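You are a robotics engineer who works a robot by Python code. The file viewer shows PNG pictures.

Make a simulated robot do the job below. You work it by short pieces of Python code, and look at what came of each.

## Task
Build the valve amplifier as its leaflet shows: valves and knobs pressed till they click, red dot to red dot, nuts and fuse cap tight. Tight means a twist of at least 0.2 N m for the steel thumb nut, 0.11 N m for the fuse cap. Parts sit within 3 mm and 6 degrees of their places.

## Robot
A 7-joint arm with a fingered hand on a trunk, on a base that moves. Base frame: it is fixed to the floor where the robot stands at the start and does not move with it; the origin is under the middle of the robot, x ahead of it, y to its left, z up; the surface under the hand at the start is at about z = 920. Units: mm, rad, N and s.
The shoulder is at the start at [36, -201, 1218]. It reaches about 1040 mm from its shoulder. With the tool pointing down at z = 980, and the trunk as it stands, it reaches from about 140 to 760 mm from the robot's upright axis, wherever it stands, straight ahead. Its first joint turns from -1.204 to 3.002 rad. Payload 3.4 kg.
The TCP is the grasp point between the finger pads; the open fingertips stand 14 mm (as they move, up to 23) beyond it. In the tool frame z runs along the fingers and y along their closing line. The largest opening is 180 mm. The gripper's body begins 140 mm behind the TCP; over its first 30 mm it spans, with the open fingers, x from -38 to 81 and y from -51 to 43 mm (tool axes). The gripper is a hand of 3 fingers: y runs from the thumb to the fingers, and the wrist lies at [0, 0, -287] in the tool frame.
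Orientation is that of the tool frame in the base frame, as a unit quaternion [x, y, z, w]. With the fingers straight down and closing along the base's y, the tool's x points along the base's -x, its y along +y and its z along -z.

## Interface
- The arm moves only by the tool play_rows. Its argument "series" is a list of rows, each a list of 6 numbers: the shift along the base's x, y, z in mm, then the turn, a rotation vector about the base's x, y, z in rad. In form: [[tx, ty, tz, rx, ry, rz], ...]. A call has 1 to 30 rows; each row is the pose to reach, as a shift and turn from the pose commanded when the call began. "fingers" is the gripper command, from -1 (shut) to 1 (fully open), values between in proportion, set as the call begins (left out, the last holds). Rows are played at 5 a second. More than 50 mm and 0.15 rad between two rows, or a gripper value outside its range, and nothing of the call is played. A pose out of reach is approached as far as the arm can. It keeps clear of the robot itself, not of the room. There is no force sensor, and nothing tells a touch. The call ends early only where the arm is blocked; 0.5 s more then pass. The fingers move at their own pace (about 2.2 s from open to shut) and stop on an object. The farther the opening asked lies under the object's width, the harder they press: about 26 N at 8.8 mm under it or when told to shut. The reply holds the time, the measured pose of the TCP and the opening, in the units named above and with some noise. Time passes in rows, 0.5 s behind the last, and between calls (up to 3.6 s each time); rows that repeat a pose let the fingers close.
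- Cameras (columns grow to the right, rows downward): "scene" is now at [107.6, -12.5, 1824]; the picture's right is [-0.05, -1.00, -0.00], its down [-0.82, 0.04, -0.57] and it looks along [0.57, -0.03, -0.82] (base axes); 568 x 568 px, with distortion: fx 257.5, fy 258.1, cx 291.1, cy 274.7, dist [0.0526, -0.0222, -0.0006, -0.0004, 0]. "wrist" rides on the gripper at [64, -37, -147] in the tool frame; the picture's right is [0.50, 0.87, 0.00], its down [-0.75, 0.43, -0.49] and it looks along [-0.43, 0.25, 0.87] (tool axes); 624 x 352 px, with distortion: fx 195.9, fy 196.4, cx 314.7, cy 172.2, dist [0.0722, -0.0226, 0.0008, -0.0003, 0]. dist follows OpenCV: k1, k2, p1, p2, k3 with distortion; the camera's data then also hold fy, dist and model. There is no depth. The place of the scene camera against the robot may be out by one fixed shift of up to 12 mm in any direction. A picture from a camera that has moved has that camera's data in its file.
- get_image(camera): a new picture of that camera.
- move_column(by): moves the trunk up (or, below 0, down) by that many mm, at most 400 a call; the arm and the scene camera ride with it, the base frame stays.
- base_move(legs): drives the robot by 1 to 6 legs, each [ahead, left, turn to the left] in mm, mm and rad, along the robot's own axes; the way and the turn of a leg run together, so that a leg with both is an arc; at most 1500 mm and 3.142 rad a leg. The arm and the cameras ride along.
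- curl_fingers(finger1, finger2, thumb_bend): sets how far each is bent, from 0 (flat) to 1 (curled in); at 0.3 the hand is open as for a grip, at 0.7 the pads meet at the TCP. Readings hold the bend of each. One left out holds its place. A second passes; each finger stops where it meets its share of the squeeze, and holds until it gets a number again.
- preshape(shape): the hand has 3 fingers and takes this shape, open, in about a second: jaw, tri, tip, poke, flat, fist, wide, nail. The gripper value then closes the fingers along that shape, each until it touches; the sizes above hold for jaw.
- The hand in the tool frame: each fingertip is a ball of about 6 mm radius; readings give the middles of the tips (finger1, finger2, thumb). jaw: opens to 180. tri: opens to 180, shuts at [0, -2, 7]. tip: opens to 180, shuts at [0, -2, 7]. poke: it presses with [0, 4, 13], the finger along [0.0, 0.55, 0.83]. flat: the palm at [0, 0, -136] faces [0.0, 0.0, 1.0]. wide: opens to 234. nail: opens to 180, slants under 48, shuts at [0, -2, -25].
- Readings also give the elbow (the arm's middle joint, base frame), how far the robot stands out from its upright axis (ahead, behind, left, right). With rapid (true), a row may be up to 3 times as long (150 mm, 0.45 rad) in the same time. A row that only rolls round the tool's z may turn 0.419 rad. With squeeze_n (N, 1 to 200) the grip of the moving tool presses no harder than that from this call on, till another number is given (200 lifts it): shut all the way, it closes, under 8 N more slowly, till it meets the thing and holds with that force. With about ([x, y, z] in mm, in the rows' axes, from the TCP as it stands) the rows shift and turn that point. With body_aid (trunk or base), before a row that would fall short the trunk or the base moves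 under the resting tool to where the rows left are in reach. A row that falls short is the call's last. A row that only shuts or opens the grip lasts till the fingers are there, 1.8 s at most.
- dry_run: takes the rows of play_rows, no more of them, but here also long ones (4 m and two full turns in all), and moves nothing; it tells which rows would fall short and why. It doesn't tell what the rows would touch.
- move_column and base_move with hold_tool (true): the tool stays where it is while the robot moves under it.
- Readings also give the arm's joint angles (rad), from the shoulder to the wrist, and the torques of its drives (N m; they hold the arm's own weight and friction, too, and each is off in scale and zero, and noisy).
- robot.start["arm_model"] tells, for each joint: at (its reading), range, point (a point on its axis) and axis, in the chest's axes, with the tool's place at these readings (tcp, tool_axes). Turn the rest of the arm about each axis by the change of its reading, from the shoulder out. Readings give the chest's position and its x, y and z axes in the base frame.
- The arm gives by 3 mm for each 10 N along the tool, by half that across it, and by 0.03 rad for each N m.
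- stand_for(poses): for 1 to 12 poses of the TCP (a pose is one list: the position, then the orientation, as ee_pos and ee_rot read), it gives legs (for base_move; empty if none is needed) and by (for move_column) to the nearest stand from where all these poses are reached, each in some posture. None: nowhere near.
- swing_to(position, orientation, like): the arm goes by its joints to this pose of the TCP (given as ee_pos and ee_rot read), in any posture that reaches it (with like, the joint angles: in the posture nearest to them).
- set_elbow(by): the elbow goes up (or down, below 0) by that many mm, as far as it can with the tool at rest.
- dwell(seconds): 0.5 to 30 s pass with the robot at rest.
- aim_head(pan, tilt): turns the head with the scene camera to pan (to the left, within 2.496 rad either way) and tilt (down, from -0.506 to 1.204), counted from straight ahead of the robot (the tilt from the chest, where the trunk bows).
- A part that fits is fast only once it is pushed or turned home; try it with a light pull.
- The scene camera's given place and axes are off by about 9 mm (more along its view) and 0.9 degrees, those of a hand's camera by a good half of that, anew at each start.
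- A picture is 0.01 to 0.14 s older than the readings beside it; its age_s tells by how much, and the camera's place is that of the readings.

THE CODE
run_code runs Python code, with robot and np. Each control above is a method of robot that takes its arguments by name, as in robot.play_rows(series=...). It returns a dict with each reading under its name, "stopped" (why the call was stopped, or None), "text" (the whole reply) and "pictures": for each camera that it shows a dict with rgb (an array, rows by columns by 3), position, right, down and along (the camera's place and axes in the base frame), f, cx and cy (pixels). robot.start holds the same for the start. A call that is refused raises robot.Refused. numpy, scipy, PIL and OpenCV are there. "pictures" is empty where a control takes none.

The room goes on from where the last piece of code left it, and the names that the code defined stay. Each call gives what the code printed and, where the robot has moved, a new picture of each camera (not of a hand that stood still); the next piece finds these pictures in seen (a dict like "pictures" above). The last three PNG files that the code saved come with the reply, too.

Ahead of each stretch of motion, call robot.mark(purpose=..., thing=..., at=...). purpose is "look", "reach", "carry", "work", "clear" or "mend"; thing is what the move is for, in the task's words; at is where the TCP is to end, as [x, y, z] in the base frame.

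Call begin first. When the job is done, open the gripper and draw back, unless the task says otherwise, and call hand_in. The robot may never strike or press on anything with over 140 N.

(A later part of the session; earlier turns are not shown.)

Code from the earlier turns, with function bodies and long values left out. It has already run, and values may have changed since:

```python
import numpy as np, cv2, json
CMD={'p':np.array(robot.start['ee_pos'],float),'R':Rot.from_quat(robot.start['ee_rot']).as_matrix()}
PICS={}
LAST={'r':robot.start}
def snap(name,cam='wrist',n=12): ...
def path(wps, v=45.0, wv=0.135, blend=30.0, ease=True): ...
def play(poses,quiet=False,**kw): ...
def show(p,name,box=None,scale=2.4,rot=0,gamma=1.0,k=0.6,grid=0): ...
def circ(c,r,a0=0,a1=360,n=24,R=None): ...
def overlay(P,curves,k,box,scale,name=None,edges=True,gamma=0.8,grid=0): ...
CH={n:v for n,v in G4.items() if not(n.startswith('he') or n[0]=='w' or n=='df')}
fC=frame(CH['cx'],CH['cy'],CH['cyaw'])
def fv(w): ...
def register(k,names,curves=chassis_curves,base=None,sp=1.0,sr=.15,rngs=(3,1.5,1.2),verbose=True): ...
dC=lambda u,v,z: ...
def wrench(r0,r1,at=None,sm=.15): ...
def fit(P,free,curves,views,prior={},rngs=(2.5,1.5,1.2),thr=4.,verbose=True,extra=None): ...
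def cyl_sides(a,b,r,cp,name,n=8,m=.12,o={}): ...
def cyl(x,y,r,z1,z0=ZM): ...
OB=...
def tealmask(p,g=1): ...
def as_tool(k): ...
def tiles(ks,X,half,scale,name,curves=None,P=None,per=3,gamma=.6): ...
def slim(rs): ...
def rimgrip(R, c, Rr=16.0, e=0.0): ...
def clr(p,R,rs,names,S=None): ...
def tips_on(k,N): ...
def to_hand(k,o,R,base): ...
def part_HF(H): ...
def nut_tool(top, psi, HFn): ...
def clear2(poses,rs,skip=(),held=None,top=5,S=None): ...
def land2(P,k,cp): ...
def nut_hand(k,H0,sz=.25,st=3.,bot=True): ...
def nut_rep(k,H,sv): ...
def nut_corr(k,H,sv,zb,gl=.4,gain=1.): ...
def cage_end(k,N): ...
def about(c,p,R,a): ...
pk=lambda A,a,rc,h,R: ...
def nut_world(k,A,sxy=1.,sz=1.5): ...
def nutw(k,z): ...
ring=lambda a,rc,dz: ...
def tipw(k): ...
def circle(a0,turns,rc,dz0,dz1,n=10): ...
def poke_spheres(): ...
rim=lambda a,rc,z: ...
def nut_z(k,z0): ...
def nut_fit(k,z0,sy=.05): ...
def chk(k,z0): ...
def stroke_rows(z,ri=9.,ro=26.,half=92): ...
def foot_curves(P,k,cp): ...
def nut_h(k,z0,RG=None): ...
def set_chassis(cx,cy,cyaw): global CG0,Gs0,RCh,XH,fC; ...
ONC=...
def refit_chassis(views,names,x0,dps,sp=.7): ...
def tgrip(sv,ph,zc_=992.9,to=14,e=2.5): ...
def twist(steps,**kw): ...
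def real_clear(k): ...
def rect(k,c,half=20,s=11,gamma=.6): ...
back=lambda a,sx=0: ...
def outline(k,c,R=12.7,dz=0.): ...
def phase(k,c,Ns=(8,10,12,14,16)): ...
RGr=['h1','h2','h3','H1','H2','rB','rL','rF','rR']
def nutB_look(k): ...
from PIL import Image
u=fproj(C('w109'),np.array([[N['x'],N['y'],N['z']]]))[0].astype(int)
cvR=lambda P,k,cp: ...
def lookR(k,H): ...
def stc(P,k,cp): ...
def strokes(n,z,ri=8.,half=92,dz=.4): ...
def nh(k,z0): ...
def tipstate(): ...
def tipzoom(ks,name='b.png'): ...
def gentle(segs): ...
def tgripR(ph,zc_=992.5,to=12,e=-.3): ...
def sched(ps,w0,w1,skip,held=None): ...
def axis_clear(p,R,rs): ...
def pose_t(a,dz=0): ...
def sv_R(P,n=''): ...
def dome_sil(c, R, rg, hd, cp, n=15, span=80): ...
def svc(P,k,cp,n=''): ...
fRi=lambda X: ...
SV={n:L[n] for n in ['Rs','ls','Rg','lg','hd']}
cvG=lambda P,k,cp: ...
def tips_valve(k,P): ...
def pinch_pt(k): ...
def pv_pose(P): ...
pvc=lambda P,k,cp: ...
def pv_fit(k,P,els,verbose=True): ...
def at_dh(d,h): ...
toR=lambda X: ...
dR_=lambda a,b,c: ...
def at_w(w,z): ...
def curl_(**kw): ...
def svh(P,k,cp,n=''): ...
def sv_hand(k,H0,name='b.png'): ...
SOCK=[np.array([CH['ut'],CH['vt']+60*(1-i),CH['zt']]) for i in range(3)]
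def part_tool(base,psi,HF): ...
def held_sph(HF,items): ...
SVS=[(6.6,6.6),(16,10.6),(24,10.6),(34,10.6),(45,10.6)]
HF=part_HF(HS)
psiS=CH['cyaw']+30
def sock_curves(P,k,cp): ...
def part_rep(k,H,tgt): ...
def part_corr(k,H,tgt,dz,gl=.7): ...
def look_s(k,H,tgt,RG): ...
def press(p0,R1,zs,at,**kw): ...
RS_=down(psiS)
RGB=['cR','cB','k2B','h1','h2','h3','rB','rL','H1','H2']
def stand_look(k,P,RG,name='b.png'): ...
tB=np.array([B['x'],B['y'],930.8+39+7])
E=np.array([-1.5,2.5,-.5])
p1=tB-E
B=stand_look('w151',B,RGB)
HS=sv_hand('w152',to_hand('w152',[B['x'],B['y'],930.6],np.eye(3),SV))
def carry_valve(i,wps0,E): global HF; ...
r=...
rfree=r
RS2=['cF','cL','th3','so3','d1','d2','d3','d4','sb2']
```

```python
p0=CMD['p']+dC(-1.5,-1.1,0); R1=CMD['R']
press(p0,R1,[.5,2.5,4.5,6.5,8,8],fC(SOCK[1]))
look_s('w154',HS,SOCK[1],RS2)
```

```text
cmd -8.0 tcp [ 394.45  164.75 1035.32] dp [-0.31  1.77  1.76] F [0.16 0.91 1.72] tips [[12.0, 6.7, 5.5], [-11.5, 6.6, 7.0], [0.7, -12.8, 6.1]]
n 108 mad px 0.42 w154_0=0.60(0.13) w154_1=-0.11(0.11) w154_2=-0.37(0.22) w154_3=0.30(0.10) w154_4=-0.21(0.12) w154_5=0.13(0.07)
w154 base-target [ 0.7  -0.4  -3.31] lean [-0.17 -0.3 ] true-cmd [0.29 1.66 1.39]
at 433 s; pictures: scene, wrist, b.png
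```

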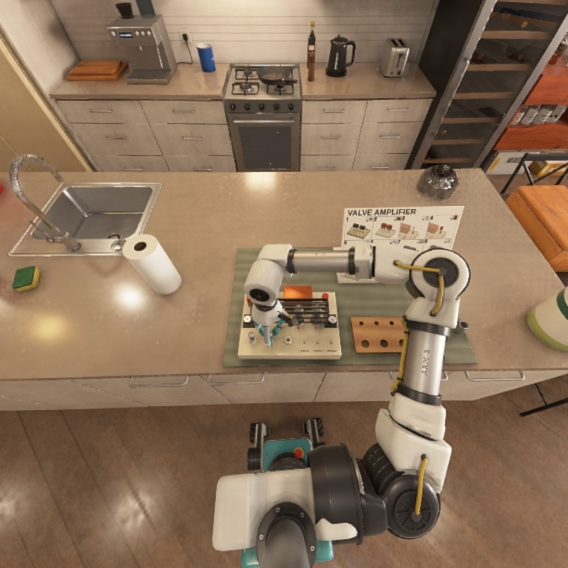

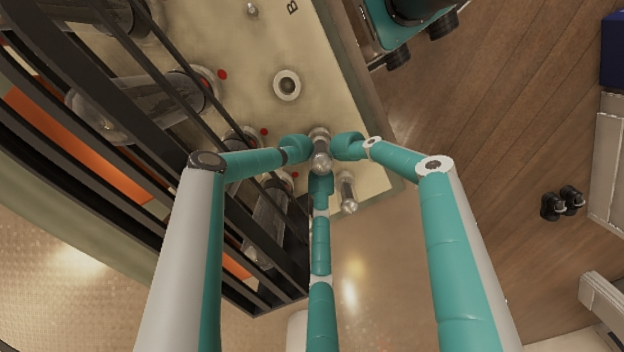

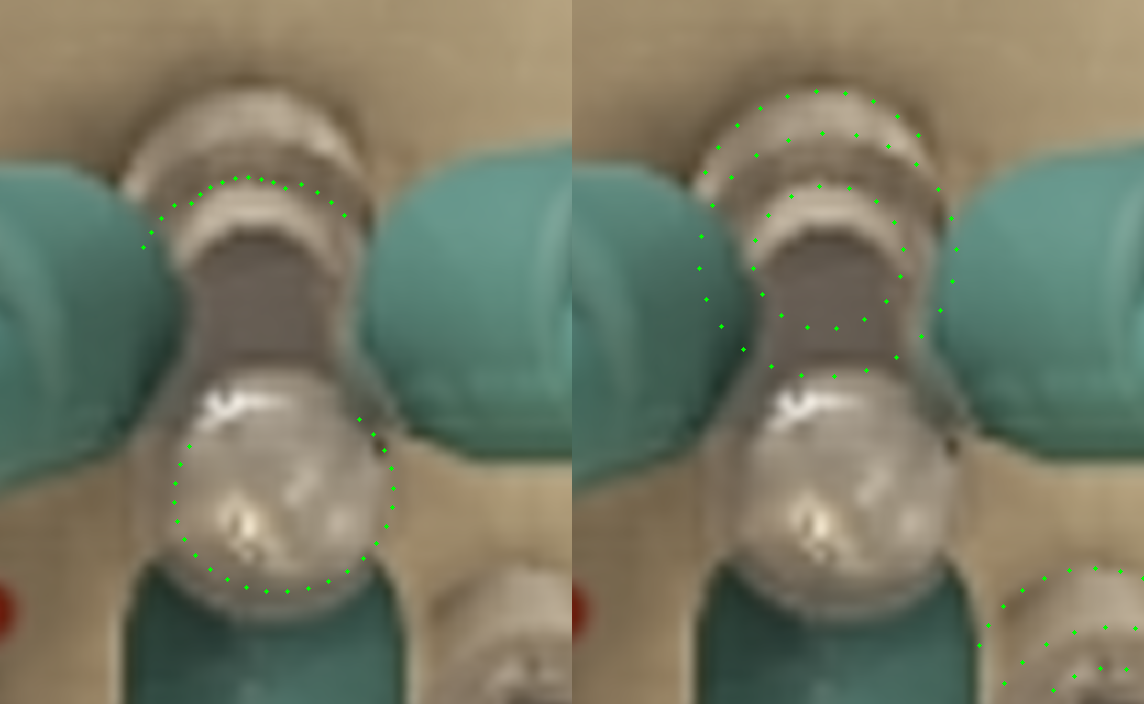

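```python
robot.mark(purpose='work',thing='small valve',at=list(map(float,CMD['p']-[0,0,9])))
p0=CMD['p'].copy()
press(p0,R1,[3,6,9,12,15,18,18],fC(SOCK[1]),fingers=-1,squeeze_n=26)
press(p0,R1,[13,9,7,6.2,6.2],fC(SOCK[1]))
look_s('w155',HS,SOCK[1],RS2)
```

```text
cmd -18.0 tcp [ 395.52  165.84 1025.26] dp [0.76 2.86 9.69] F [-1.4   1.37 19.25] tips [[12.5, 7.8, 5.8], [-9.9, 6.8, 6.8], [0.1, -13.1, 4.8]]
cmd -6.2 tcp [ 394.57  163.18 1026.33] dp [-0.18  0.2  -1.04] F [-0.82  2.29 -8.36] tips [[12.5, 7.8, 5.8], [-9.6, 6.6, 7.4], [-0.3, -11.9, 5.2]]
n 105 mad px 0.45 w155_0=0.96(0.12) w155_1=1.39(0.09) w155_2=-1.44(0.21) w155_3=0.10(0.10) w155_4=-0.09(0.12) w155_5=0.06(0.06)
w155 base-target [  1.    -0.64 -13.38] lean [ 0.06 -0.06] true-cmd [ 0.77  1.58 -2.48]
at 436 s; pictures: scene, wrist, b.png
```

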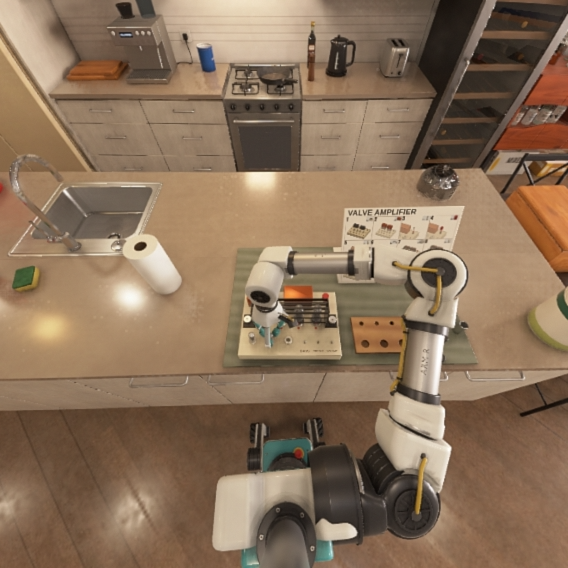

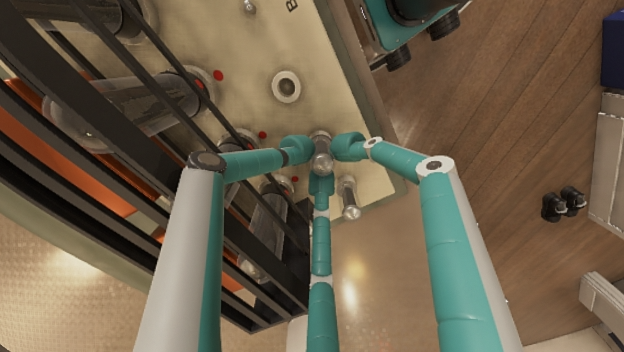

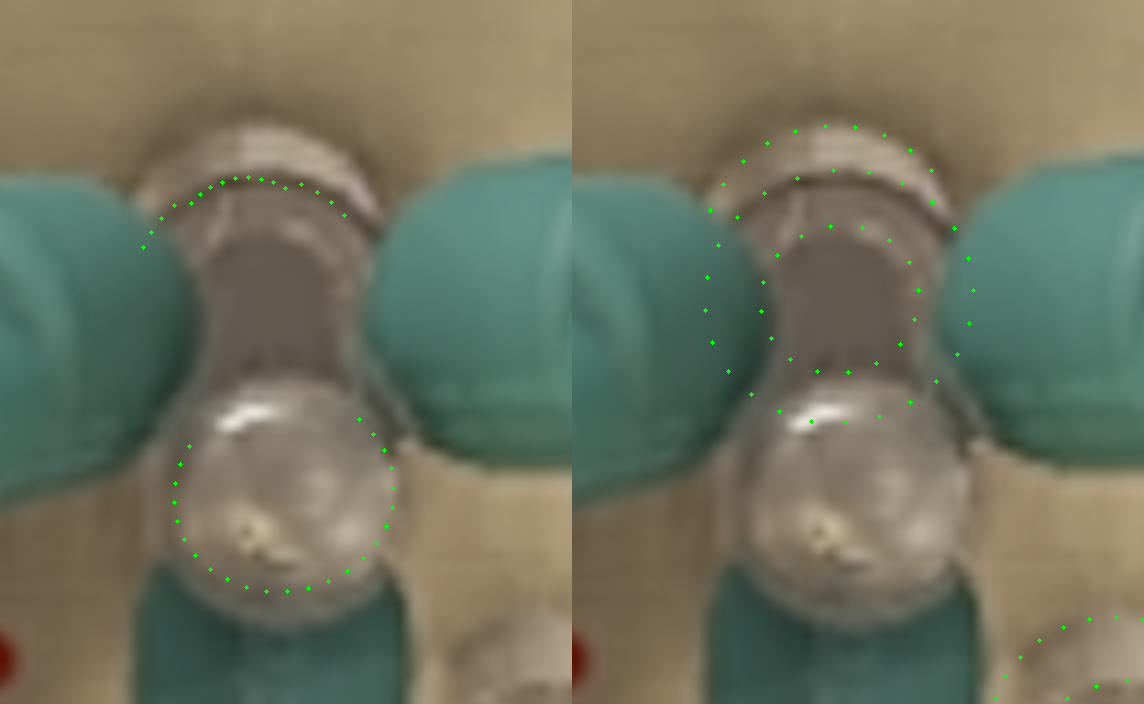

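```python
def leave_to(p0,R1,wps,w,skip=('mat',),mn=3,v=46,up=24,dz0=9,rs=None):
    ps0=[(p0-[0,0,dz0-.5],R1),(p0-[0,0,dz0],R1),(p0-[0,0,dz0-5],R1)]
    keep=dict(CMD); CMD['p']=ps0[-1][0]
    ps=path([(p0+[0,0,up],wps[0][1])]+wps,v=v,blend=22); print(len(ps))
    m=clear2(ps,w/2+6,skip=skip,top=5); CMD.update(keep); assert m>mn
    return play(ps0+ps+[ps[-1]],fingers=fv(w),squeeze_n=20)
ONC['sv2']=(SOCK[1][0],SOCK[1][1],10.7,1036.5); OB['sv2']=cyl(*fC(SOCK[1])[:2],10.7,1036.5)
A={**SV,'x':493.2,'y':-399.8,'z':930.6}; tA=np.array([A['x'],A['y'],930.8+39+7])-RS_@[0,1.3,0]
robot.mark(purpose='reach',thing='small valve',at=list(map(float,tA)))
r=leave_to(p0,R1,[(fC([-86,10,1062]),RS_),(fC([-84,-185,1055]),RS_),(tA+[-20,30,55],RS_),(tA+[1,-2,26],RS_)],34)
A=stand_look('w156',A,RGr)
```

```text
15
clear [('cage', (3.7, 0)), ('sv2', (4.3, 0)), ('smallA', (8.2, 14)), ('sv1', (20.0, 0)), ('ssock2', (31.2, 0))]
t 440.0 stop None tcp [ 494.81 -401.59 1005.48] dp [0.03 1.38 2.68] drot [0.   0.17 0.07] w 34.9 bend [0.63, 0.62, 0.62]
   tips [[19.3, 10.9, 7.6], [-20.5, 11.5, 7.0], [-0.7, -24.3, 6.9]] q [2.211, 1.304, -2.149, 1.353, -1.431, 1.6, 1.122] tau [14.53, -12.32, 10.75, -0.65, 0.67, -0.16, -0.06] roll [1.92, -4.014]
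n 100 mad px 0.18 w156_0=-0.88(0.20) w156_1=-0.72(0.17) w156_2=-0.38(0.44) w156_3=0.08(0.09) w156_4=-0.09(0.08) w156_5=0.08(0.05)
n 90 mad px 0.38 x=492.96(0.07) y=-400.06(0.10)
tips in valve frame (x,y,axial) [[-21.2, -1.0, 66.9], [14.3, 17.1, 67.5], [12.3, -23.7, 67.5]] r [21.2  22.3  26.74] z [997.53 998.11 998.15]
valve-tcp [-0.96  2.25] true-cmd [-0.85  0.66  2.3 ]
at 440 s; pictures: scene, wrist, b.png
```

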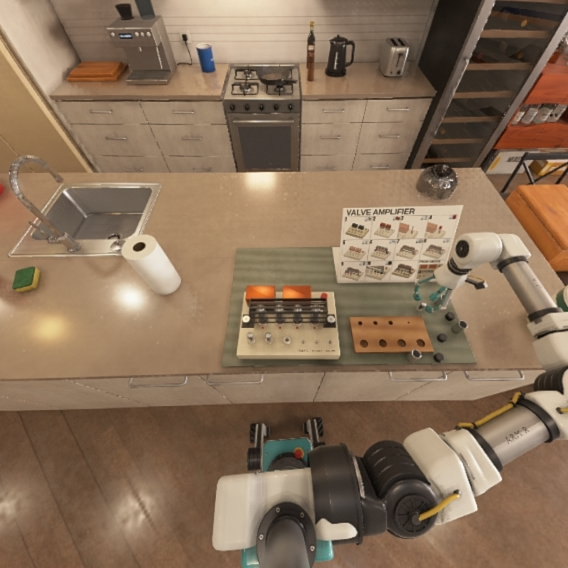

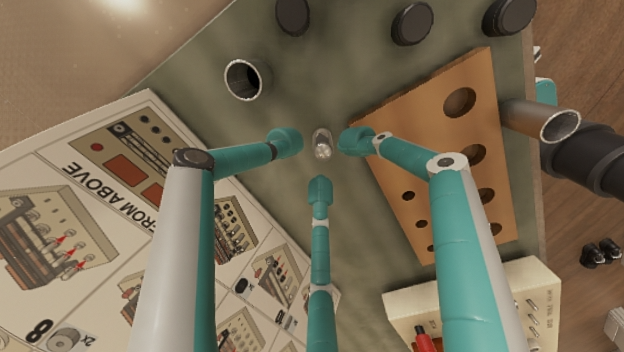

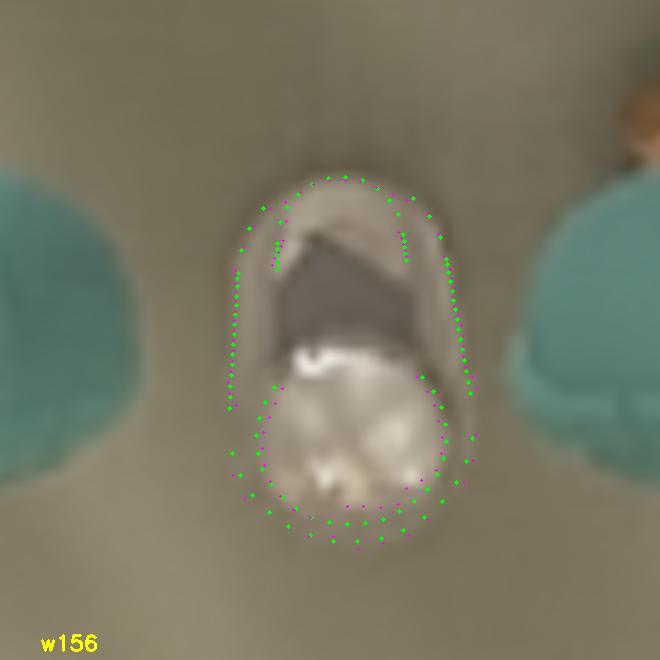

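```python
tA=np.array([A['x'],A['y'],930.8+39+7])-RS_@[0,1.3,0]; E=np.array([-.6,.7,1.6]); p1=tA-E
r=play([(p1+[0,0,23],RS_),(p1+[0,0,15],RS_),(p1+[0,0,7],RS_),(p1+[0,0,1.5],RS_),(p1,RS_),(p1,RS_)]); rfree=r
A=stand_look('w157',A,RGr); print('want',(RS_@[0,1.3,0])[:2])
```

```text
t 441.3 stop None tcp [ 494.48 -400.62  974.85] dp [ 0.35  1.3  -0.35] drot [-0.09  0.06  0.09] w 34.9 bend [0.63, 0.62, 0.62]
   tips [[19.3, 10.9, 7.6], [-20.5, 11.5, 7.0], [-0.7, -24.3, 6.9]] q [2.161, 1.316, -2.154, 1.374, -1.44, 1.539, 1.134] tau [14.6, -10.53, 10.45, -0.78, 0.79, -0.22, -0.1] roll [1.92, -4.014]
n 103 mad px 0.20 w157_0=-1.40(0.15) w157_1=-0.34(0.18) w157_2=0.34(0.36) w157_3=0.01(0.07) w157_4=-0.12(0.08) w157_5=-0.04(0.05)
n 83 mad px 0.25 x=492.91(0.06) y=-399.99(0.08)
tips in valve frame (x,y,axial) [[-22.0, 0.3, 37.0], [13.5, 18.4, 37.6], [11.5, -22.5, 37.7]] r [21.95 22.81 25.26] z [967.58 968.18 968.34]
valve-tcp [-0.17  0.97] true-cmd [-1.05  0.96 -0.  ]
want [-0.57  1.17]
at 441 s; pictures: scene, wrist, b.png
```

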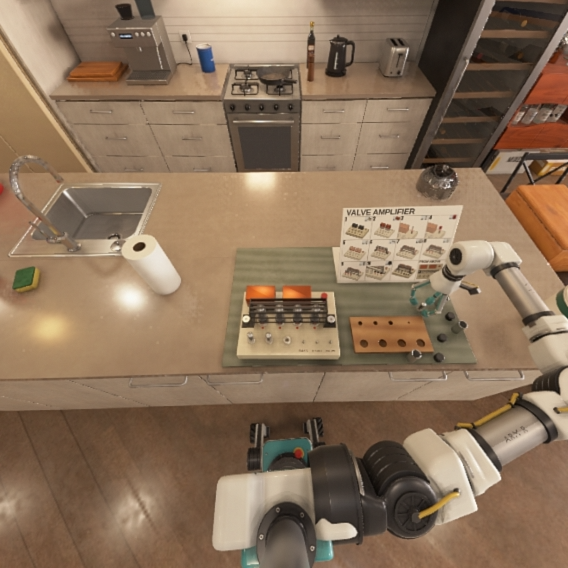

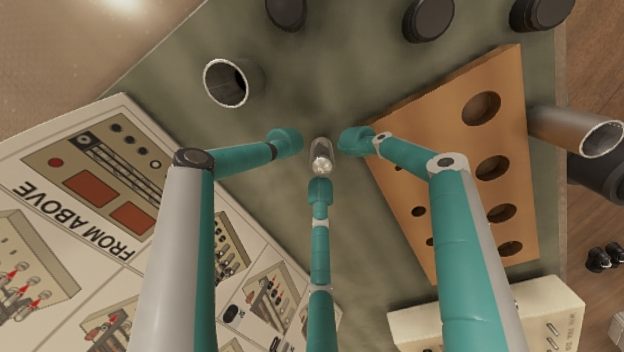

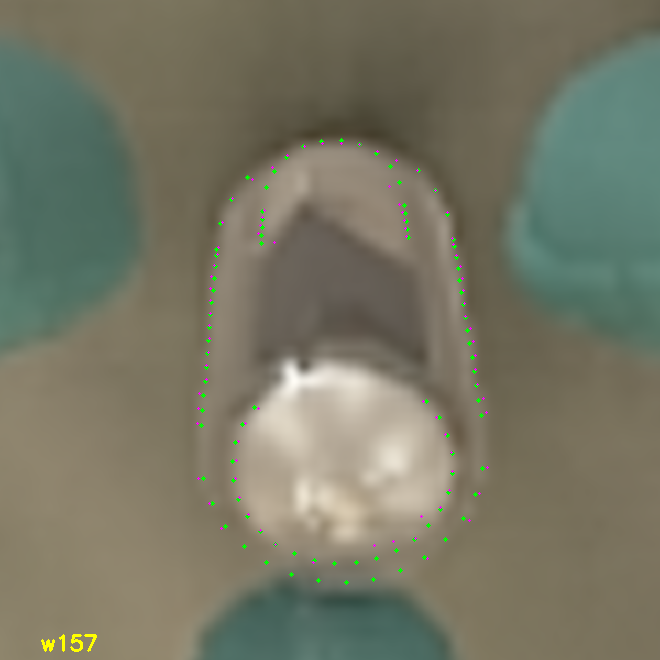

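```python
r=play([(CMD['p']+[0,0,.8],RS_)]*5,fingers=-1,squeeze_n=20); print(wrench(rfree,r)[0])
snap('w158'); PICS['w158']['mask']=tealmask(PICS['w158'],2); register('w158',RGr,curves=cvG,sp=1.5,sr=.15,rngs=(3,2,1.2))
HS=sv_hand('w158',to_hand('w158',[A['x'],A['y'],930.6],np.eye(3),SV),'c.png')
assert abs(HS['rx'])<6 and abs(HS['ry'])<6 and 16<r['width']<22
OB.pop('smallA',None)
r=carry_valve(2,lambda RH:[(CMD['p']+[-3,3,34],CMD['R']),(fC([-60,-300,1052]),RH),(fC([-84,-185,1062]),RH)],np.array([0,1.9,.9])); rfree=r
RS3=['cF','cL','d2','d3','d4','d1','sb3']
look_s('w159',HS,SOCK[2],RS3)
overlay(CH,register.cf,'w159',(150,0,450,250),4,'a.png')
```

```text
t 443.4 stop None tcp [ 493.24 -400.49  976.27] dp [-0.89  1.43  0.27] drot [-0.08 -0.08  0.09] w 17.2 bend [0.68, 0.66, 0.66]
   tips [[9.5, 6.2, 7.2], [-13.6, 9.5, 7.1], [-0.2, -11.8, 6.0]] q [2.162, 1.319, -2.152, 1.375, -1.442, 1.543, 1.133] tau [15.13, -11.1, 10.56, -1.13, 0.75, -0.14, -0.05] roll [1.92, -4.014]
[ 0.19  0.35 -1.05  0.01 -0.02  0.05]
n 90 mad px 0.16 w158_0=-0.81(0.16) w158_1=-0.89(0.18) w158_2=-0.68(0.43) w158_3=0.03(0.07) w158_4=-0.06(0.11) w158_5=-0.04(0.04)
n 29 mad px 0.28 x=2.62(0.19) y=-0.80(0.22) z=-45.00(0.15) rx=-2.34(0.28) ry=-1.10(0.26)
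17
clear [('ssock3', (3.1, 14)), ('cage', (8.7, 14)), ('chassis', (15.3, 14)), ('shaft0', (17.0, 11)), ('shaft1', (18.8, 10))]
t 447.4 stop None tcp [ 386.83  102.52 1040.66] dp [-1.87  0.73  0.31] drot [ 0.14  0.05 -0.09] w 17.9 bend [0.68, 0.66, 0.66]
   tips [[9.1, 5.8, 6.4], [-13.0, 8.3, 7.0], [0.6, -12.7, 5.9]] q [2.176, 0.555, -1.97, 1.951, -1.117, 1.318, 2.36] tau [18.93, -2.22, 9.18, -2.85, 0.77, -0.23, -0.05] roll [1.047, -5.411]
n 70 mad px 0.48 w159_0=2.26(0.18) w159_1=-0.19(0.16) w159_2=-0.27(0.22) w159_3=0.36(0.09) w159_4=0.02(0.14) w159_5=0.08(0.05)
w159 base-target [ 1.   -0.95  3.16] lean [ 0.1  -0.49] true-cmd [0.38 0.54 0.04]
at 447 s; pictures: scene, wrist, c.png, b.png, a.png
```

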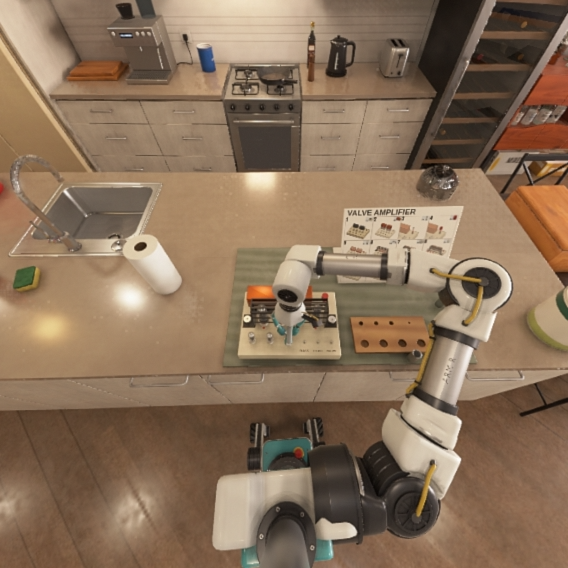

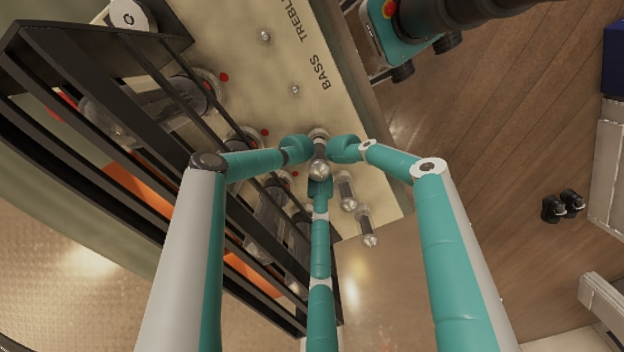

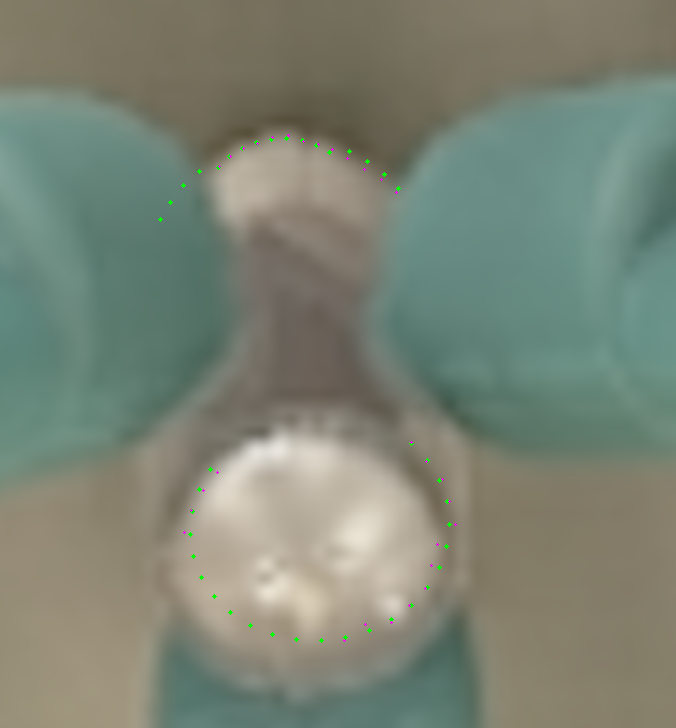

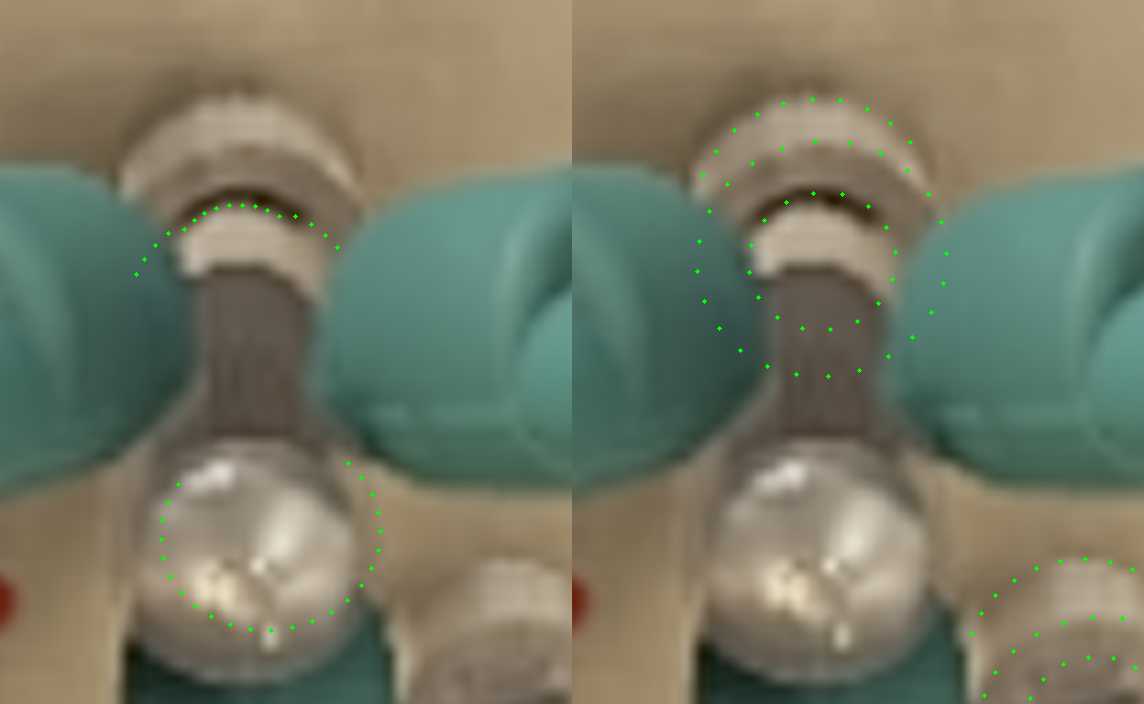

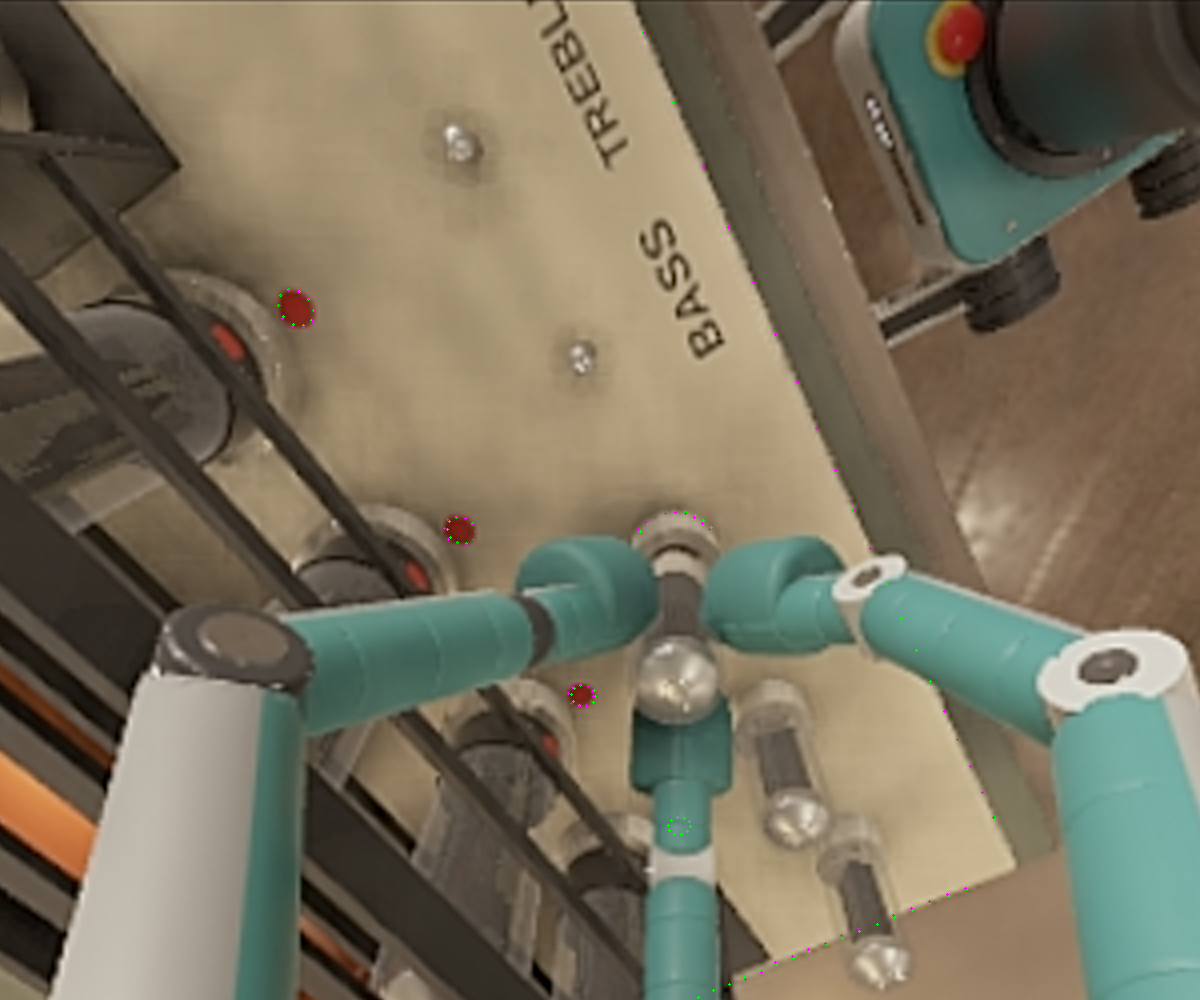

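```python
def svh2(P,k,cp):
    d=svh(P,k,cp); d.pop('gl'); d.pop('gl2'); R=sv_R(P); b=np.array([P['x'],P['y'],P['z']])
    d['dome']=(dome_sil(b+R[:,2]*P['lg'],R,P['Rg'],P['hd'],cp,n=11,span=50),{'thr':2,'w':1.}); return d
kt=as_tool('w159'); PICS[kt].pop('mask')
H1=fit({**HS,'rx':-1.,'ry':2.},['x','y','z','rx','ry'],svh2,[kt],{'z':(HS['z'],.15),'x':(HS['x'],1),'y':(HS['y'],1)},rngs=(2,1.5,1.2))
overlay(H1,svh2,kt,(u[0]-28,u[1]-34,u[0]+24,u[1]+26),13,'b.png',gamma=.8)
part_rep('w159',H1,SOCK[2])
```

```text
n 42 mad px 0.60 x=2.75(0.18) y=-0.58(0.24) z=-45.02(0.15) rx=-2.05(0.30) ry=2.59(0.24)
w159 base-target [ 1.   -0.68  3.14] lean [3.43 1.09] true-cmd [0.38 0.54 0.04]
at 447 s; pictures: b.png
```

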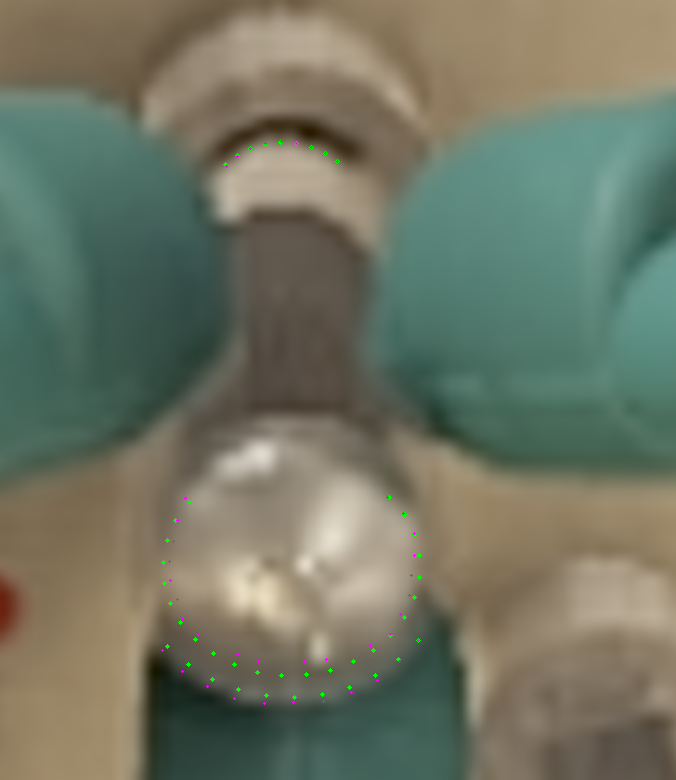

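```python
HS=H1
p0,R1=part_corr('w159',HS,SOCK[2]+[.6,-.2,0],3.1,gl=.85)
m=clear2([(p0,R1),(p0-[0,0,16],R1)],15,skip=('mat',),top=2); assert m>3
press(p0,R1,[0,0,2,4,6,7,7],fC(SOCK[2]))
look_s('w160',HS,SOCK[2],RS3)
```

```text
w159 base-target [ 0.4  -0.48  3.14] lean [3.43 1.09] true-cmd [0.38 0.54 0.04]
clear [('cage', (9.8, 0)), ('sv2', (17.2, 1))]
cmd -7.0 tcp [ 386.49  102.83 1034.23] dp [0.49 1.09 1.07] F [0.18 0.18 1.02] tips [[9.1, 5.8, 6.4], [-13.0, 8.3, 7.0], [0.6, -12.7, 5.9]]
n 71 mad px 0.44 w160_0=0.20(0.15) w160_1=-0.40(0.15) w160_2=-1.17(0.22) w160_3=0.50(0.09) w160_4=-0.12(0.14) w160_5=0.11(0.05)
w160 base-target [ 1.01  0.   -4.03] lean [0.38 0.14] true-cmd [ 0.69  0.7  -0.1 ]
at 449 s; pictures: scene, wrist, b.png
```

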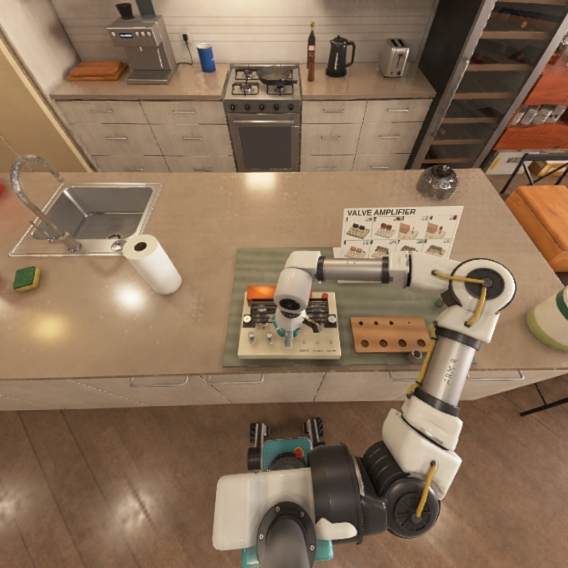

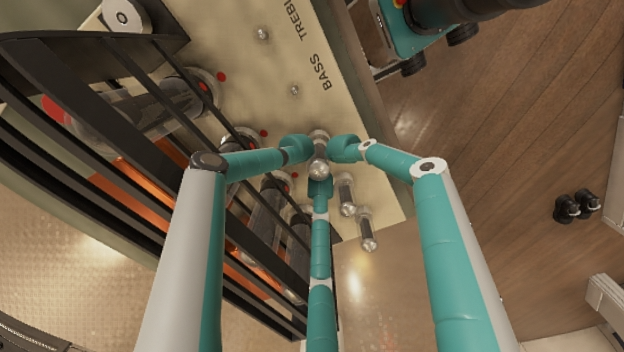

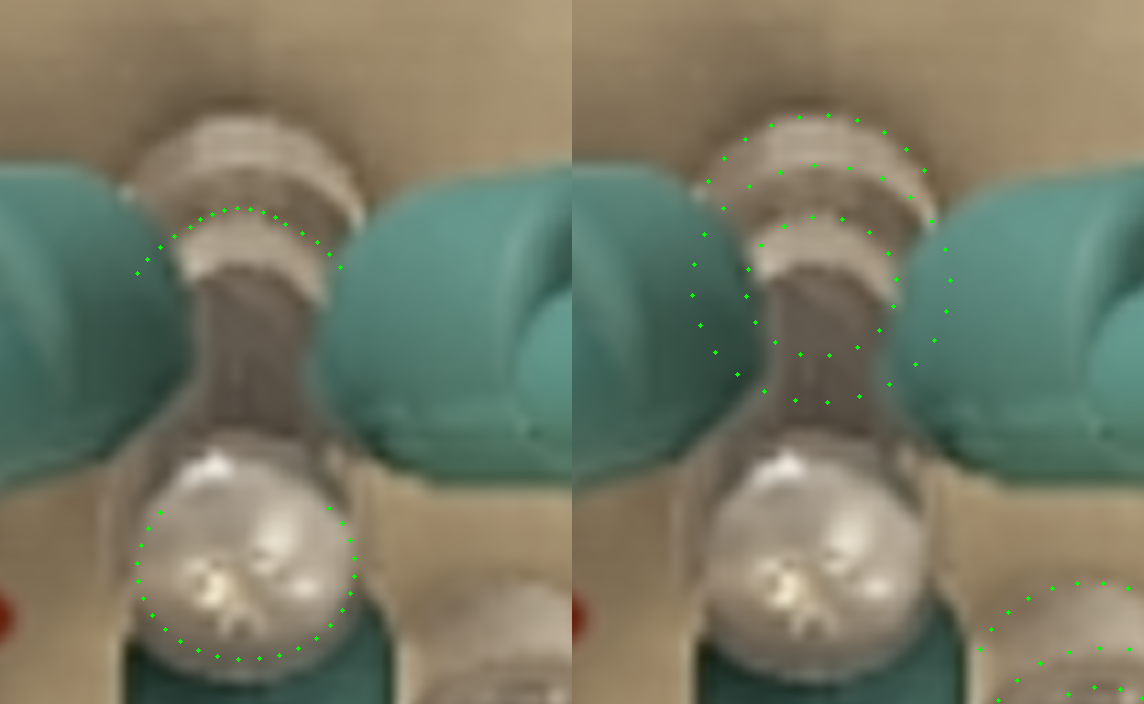

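```python
robot.mark(purpose='work',thing='small valve',at=list(map(float,CMD['p']-[0,0,9])))
p0=CMD['p'].copy()
p,F=press(p0,R1,[3,6,9,12,15,17,17],fC(SOCK[2]))
look_s('w161',HS,SOCK[2],RS3)
if F[2]>12 and LAST['r']['width']>14:
    press(p0,R1,[12,8,6,5.5,5.5],fC(SOCK[2]))
    look_s('w162',HS,SOCK[2],RS3)
```

```text
cmd -17.0 tcp [ 384.95  102.23 1023.8 ] dp [-1.05  0.49  7.63] F [-1.18  0.76 15.91] tips [[9.1, 5.8, 6.4], [-14.4, 8.7, 6.2], [1.1, -12.0, 6.4]]
n 66 mad px 0.46 w161_0=1.93(0.13) w161_1=0.51(0.13) w161_2=-1.46(0.21) w161_3=0.44(0.08) w161_4=-0.06(0.13) w161_5=0.14(0.05)
w161 base-target [  1.28   0.35 -14.75] lean [0.25 0.09] true-cmd [0.88 1.   6.17]
cmd -5.5 tcp [ 386.34  103.77 1025.51] dp [ 0.34  2.04 -2.15] F [-0.62  0.19 -7.73] tips [[9.1, 6.3, 6.6], [-13.6, 7.7, 5.8], [0.5, -12.5, 6.4]]
n 71 mad px 0.49 w162_0=0.95(0.13) w162_1=-1.69(0.13) w162_2=-0.86(0.22) w162_3=0.53(0.08) w162_4=-0.08(0.13) w162_5=0.09(0.05)
w162 base-target [  1.5   -0.44 -12.45] lean [0.55 0.3 ] true-cmd [ 1.29  0.34 -3.  ]
at 453 s; pictures: scene, wrist, b.png
```

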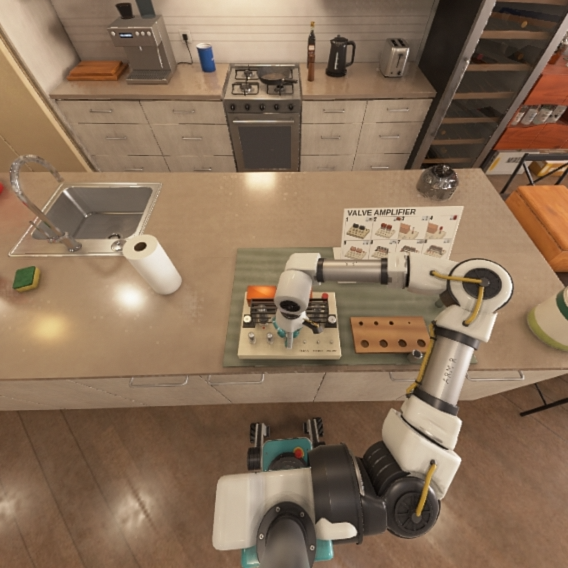

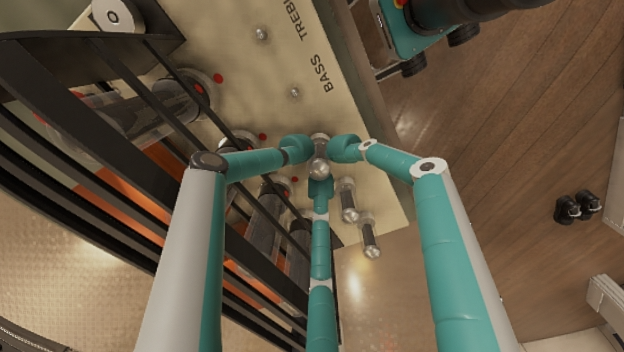

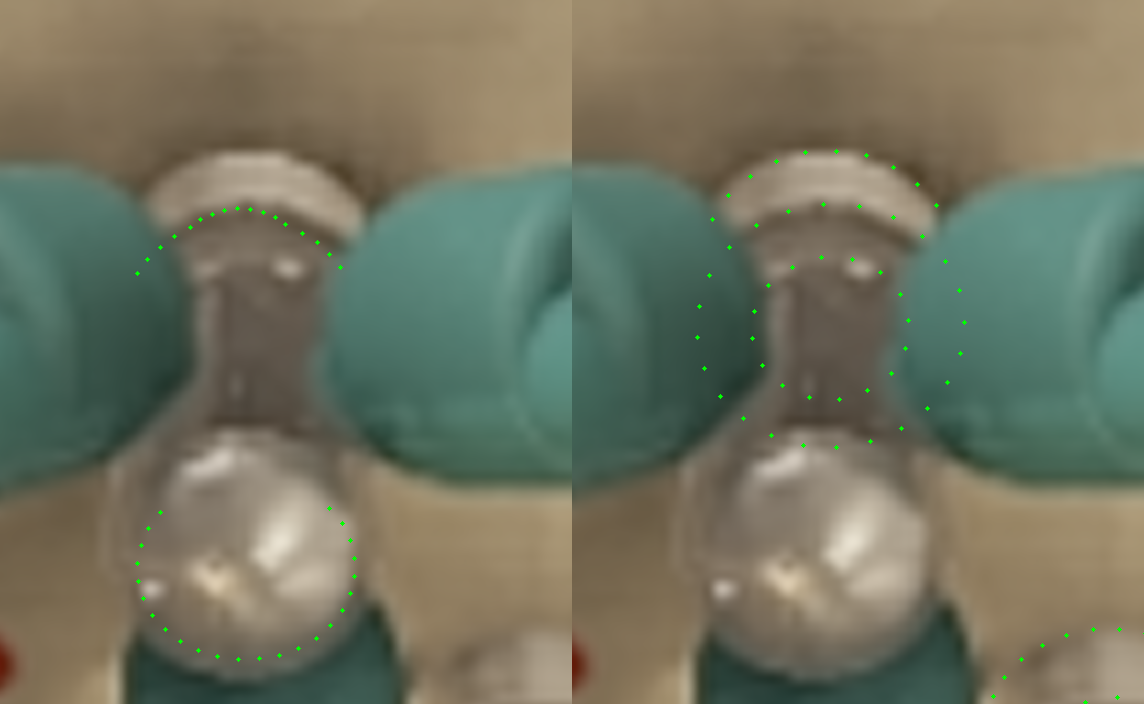

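```python
tiles(['w105','w106','w156','w157'],np.array([[513,-482,960.]]),48,4.5,'a.png',per=4,gamma=.7)
a=show(PICS['w156'],None,(260,0,624,180),4,gamma=.6); Image.fromarray(a).save('b.png')
a=show(PICS['w150'],None,(0,0,320,352),3.5,gamma=.9,rot=2); Image.fromarray(a).save('c.png')
```

```text
at 453 s; pictures: a.png, b.png, c.png
```

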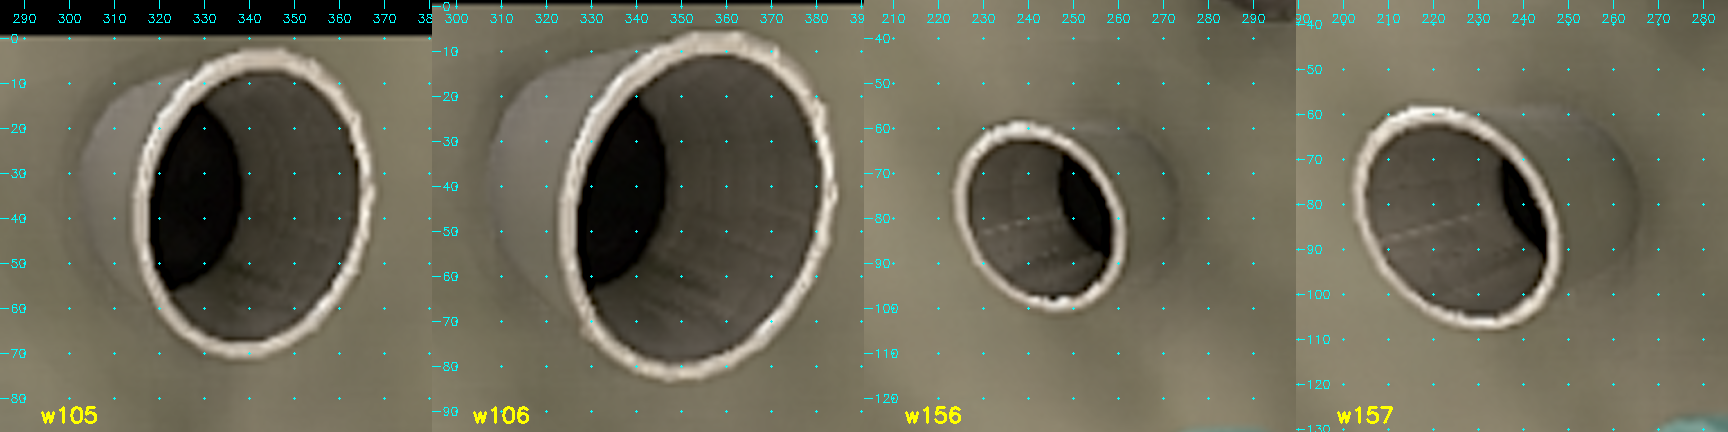

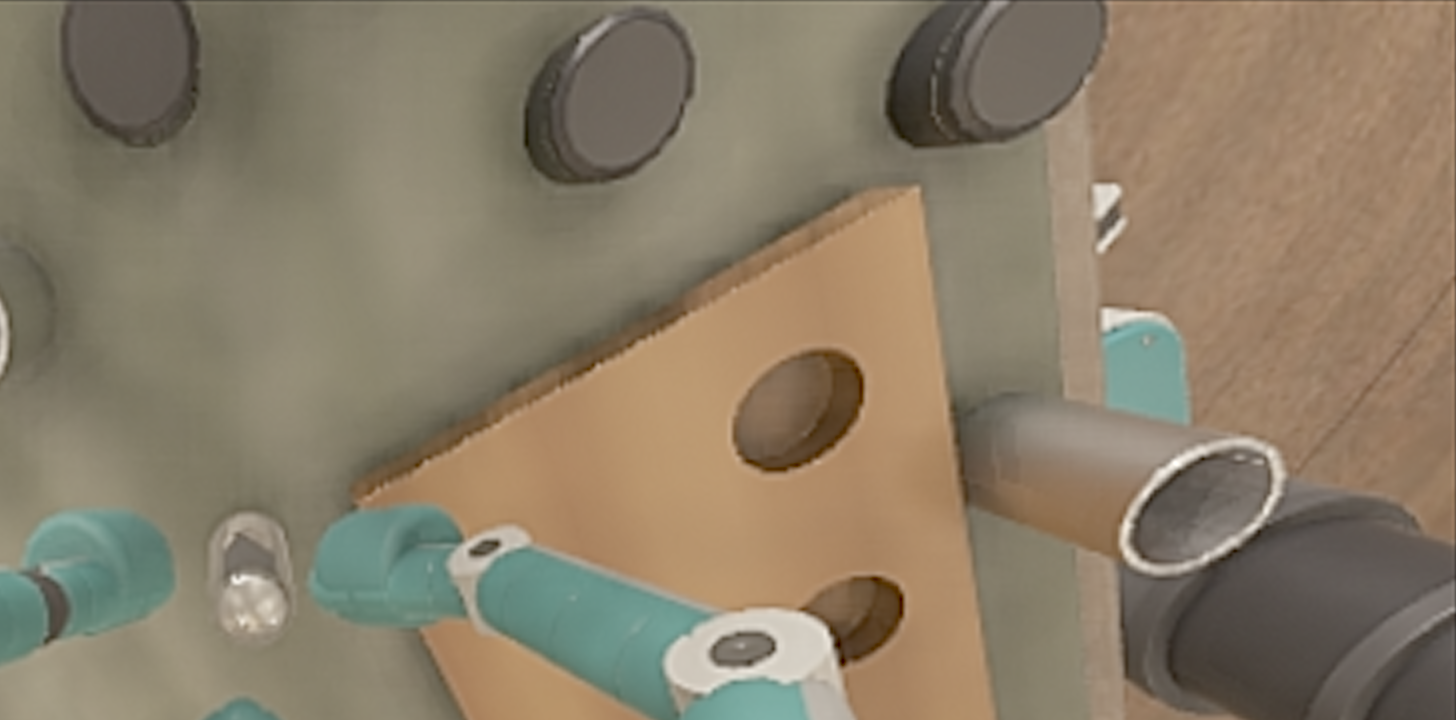

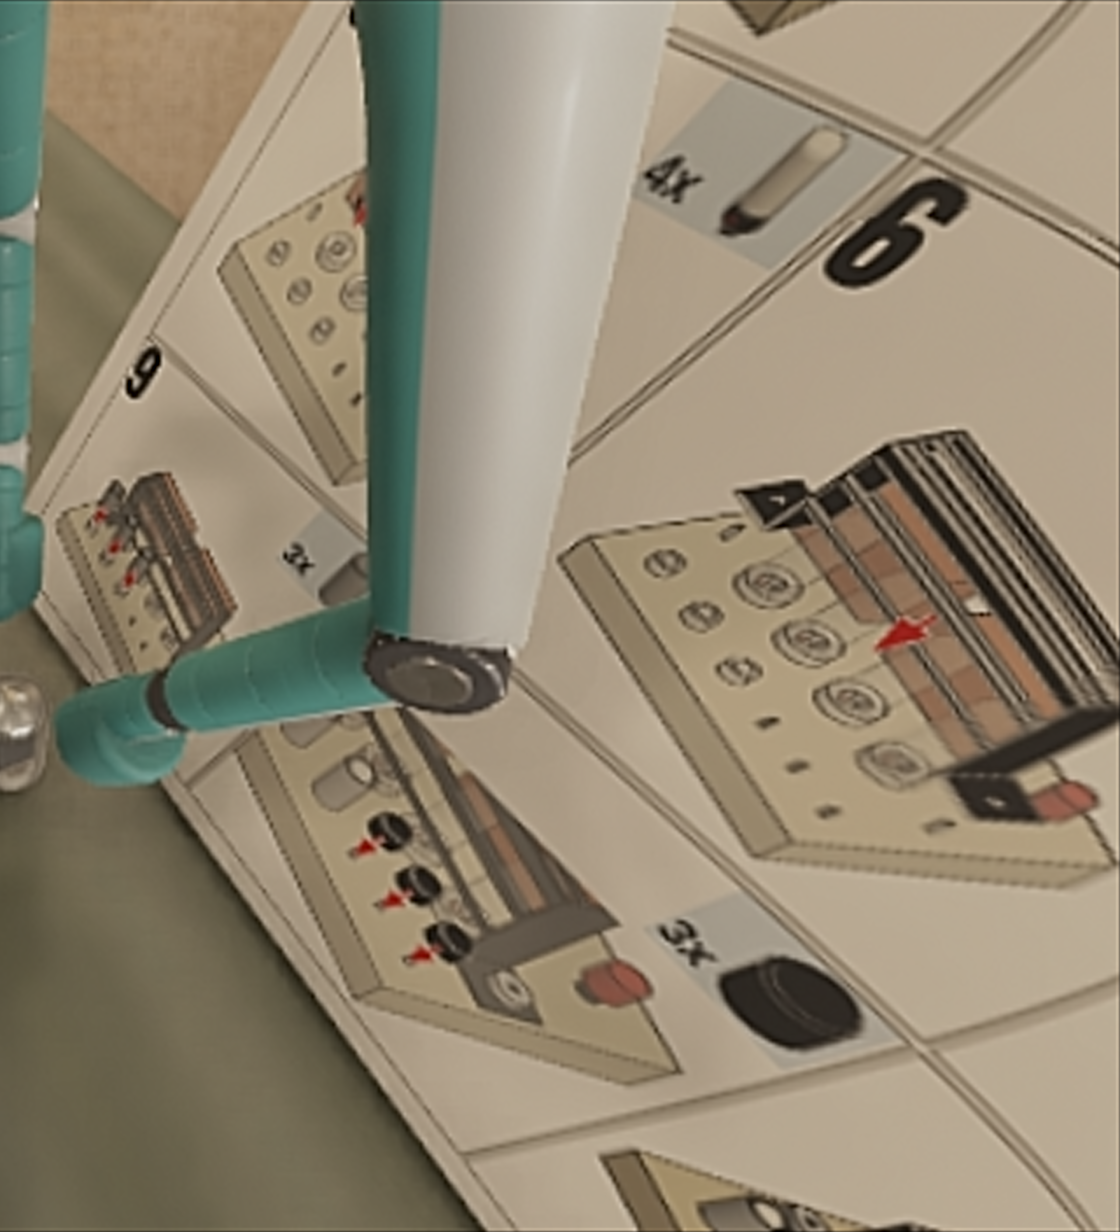

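```python
def shc(P,k,cp,n=''):
    R=sv_R(P,n); b=np.array([P[n+'x'],P[n+'y'],P[n+'z']]); ax=R[:,2]; v=R.T@(cp-b); az=np.degrees(np.arctan2(v[1],v[0])); t=b+ax*P['H']
    d={'to':(circ(t,P['Ro'],0,350,36,R),{'thr':4}),'ti':(circ(t,P['Ri'],0,350,36,R),{'thr':4}),'bo':(circ(b,P['Ro'],az-65,az+65,14,R),{'thr':1.5,'w':.6})}
    if np.hypot(v[0],v[1])>1.5*P['Ro']: d.update(cyl_sides(b,t,P['Ro'],cp,'s',10,.1,{'thr':1.5,'w':.5}))
    return {n+a:x for a,x in d.items()}
for k in ['w156','w157','w158']: PICS[k]['mask']=tealmask(PICS[k],2)
SH={'Ro':15.5,'Ri':13.7,'H':54.}
VW=['w105','w106','w109','w156','w157']
SA=fit({**SH,'x':513.,'y':-482.,'z':930.5},['x','y','H','Ro','Ri'],shc,VW,rngs=(6,4,2,1.2))
SA=fit(SA,['x','y','z','H','Ro','Ri'],shc,VW,rngs=(2,1.2))
tiles(['w105','w106','w156','w157'],np.array([[513,-482,960.]]),48,4.5,'a.png',per=4,gamma=.7,curves=shc,P=SA)
SH={n:SA[n] for n in SH}
```

```text
n 482 mad px 0.42 x=512.94(0.01) y=-483.78(0.01) H=50.69(0.05) Ro=12.66(0.01) Ri=12.66(0.01)
n 476 mad px 0.43 x=512.92(0.01) y=-483.77(0.01) z=924.97(0.55) H=56.21(0.55) Ro=12.66(0.01) Ri=12.66(0.01)
at 453 s; pictures: a.png
```

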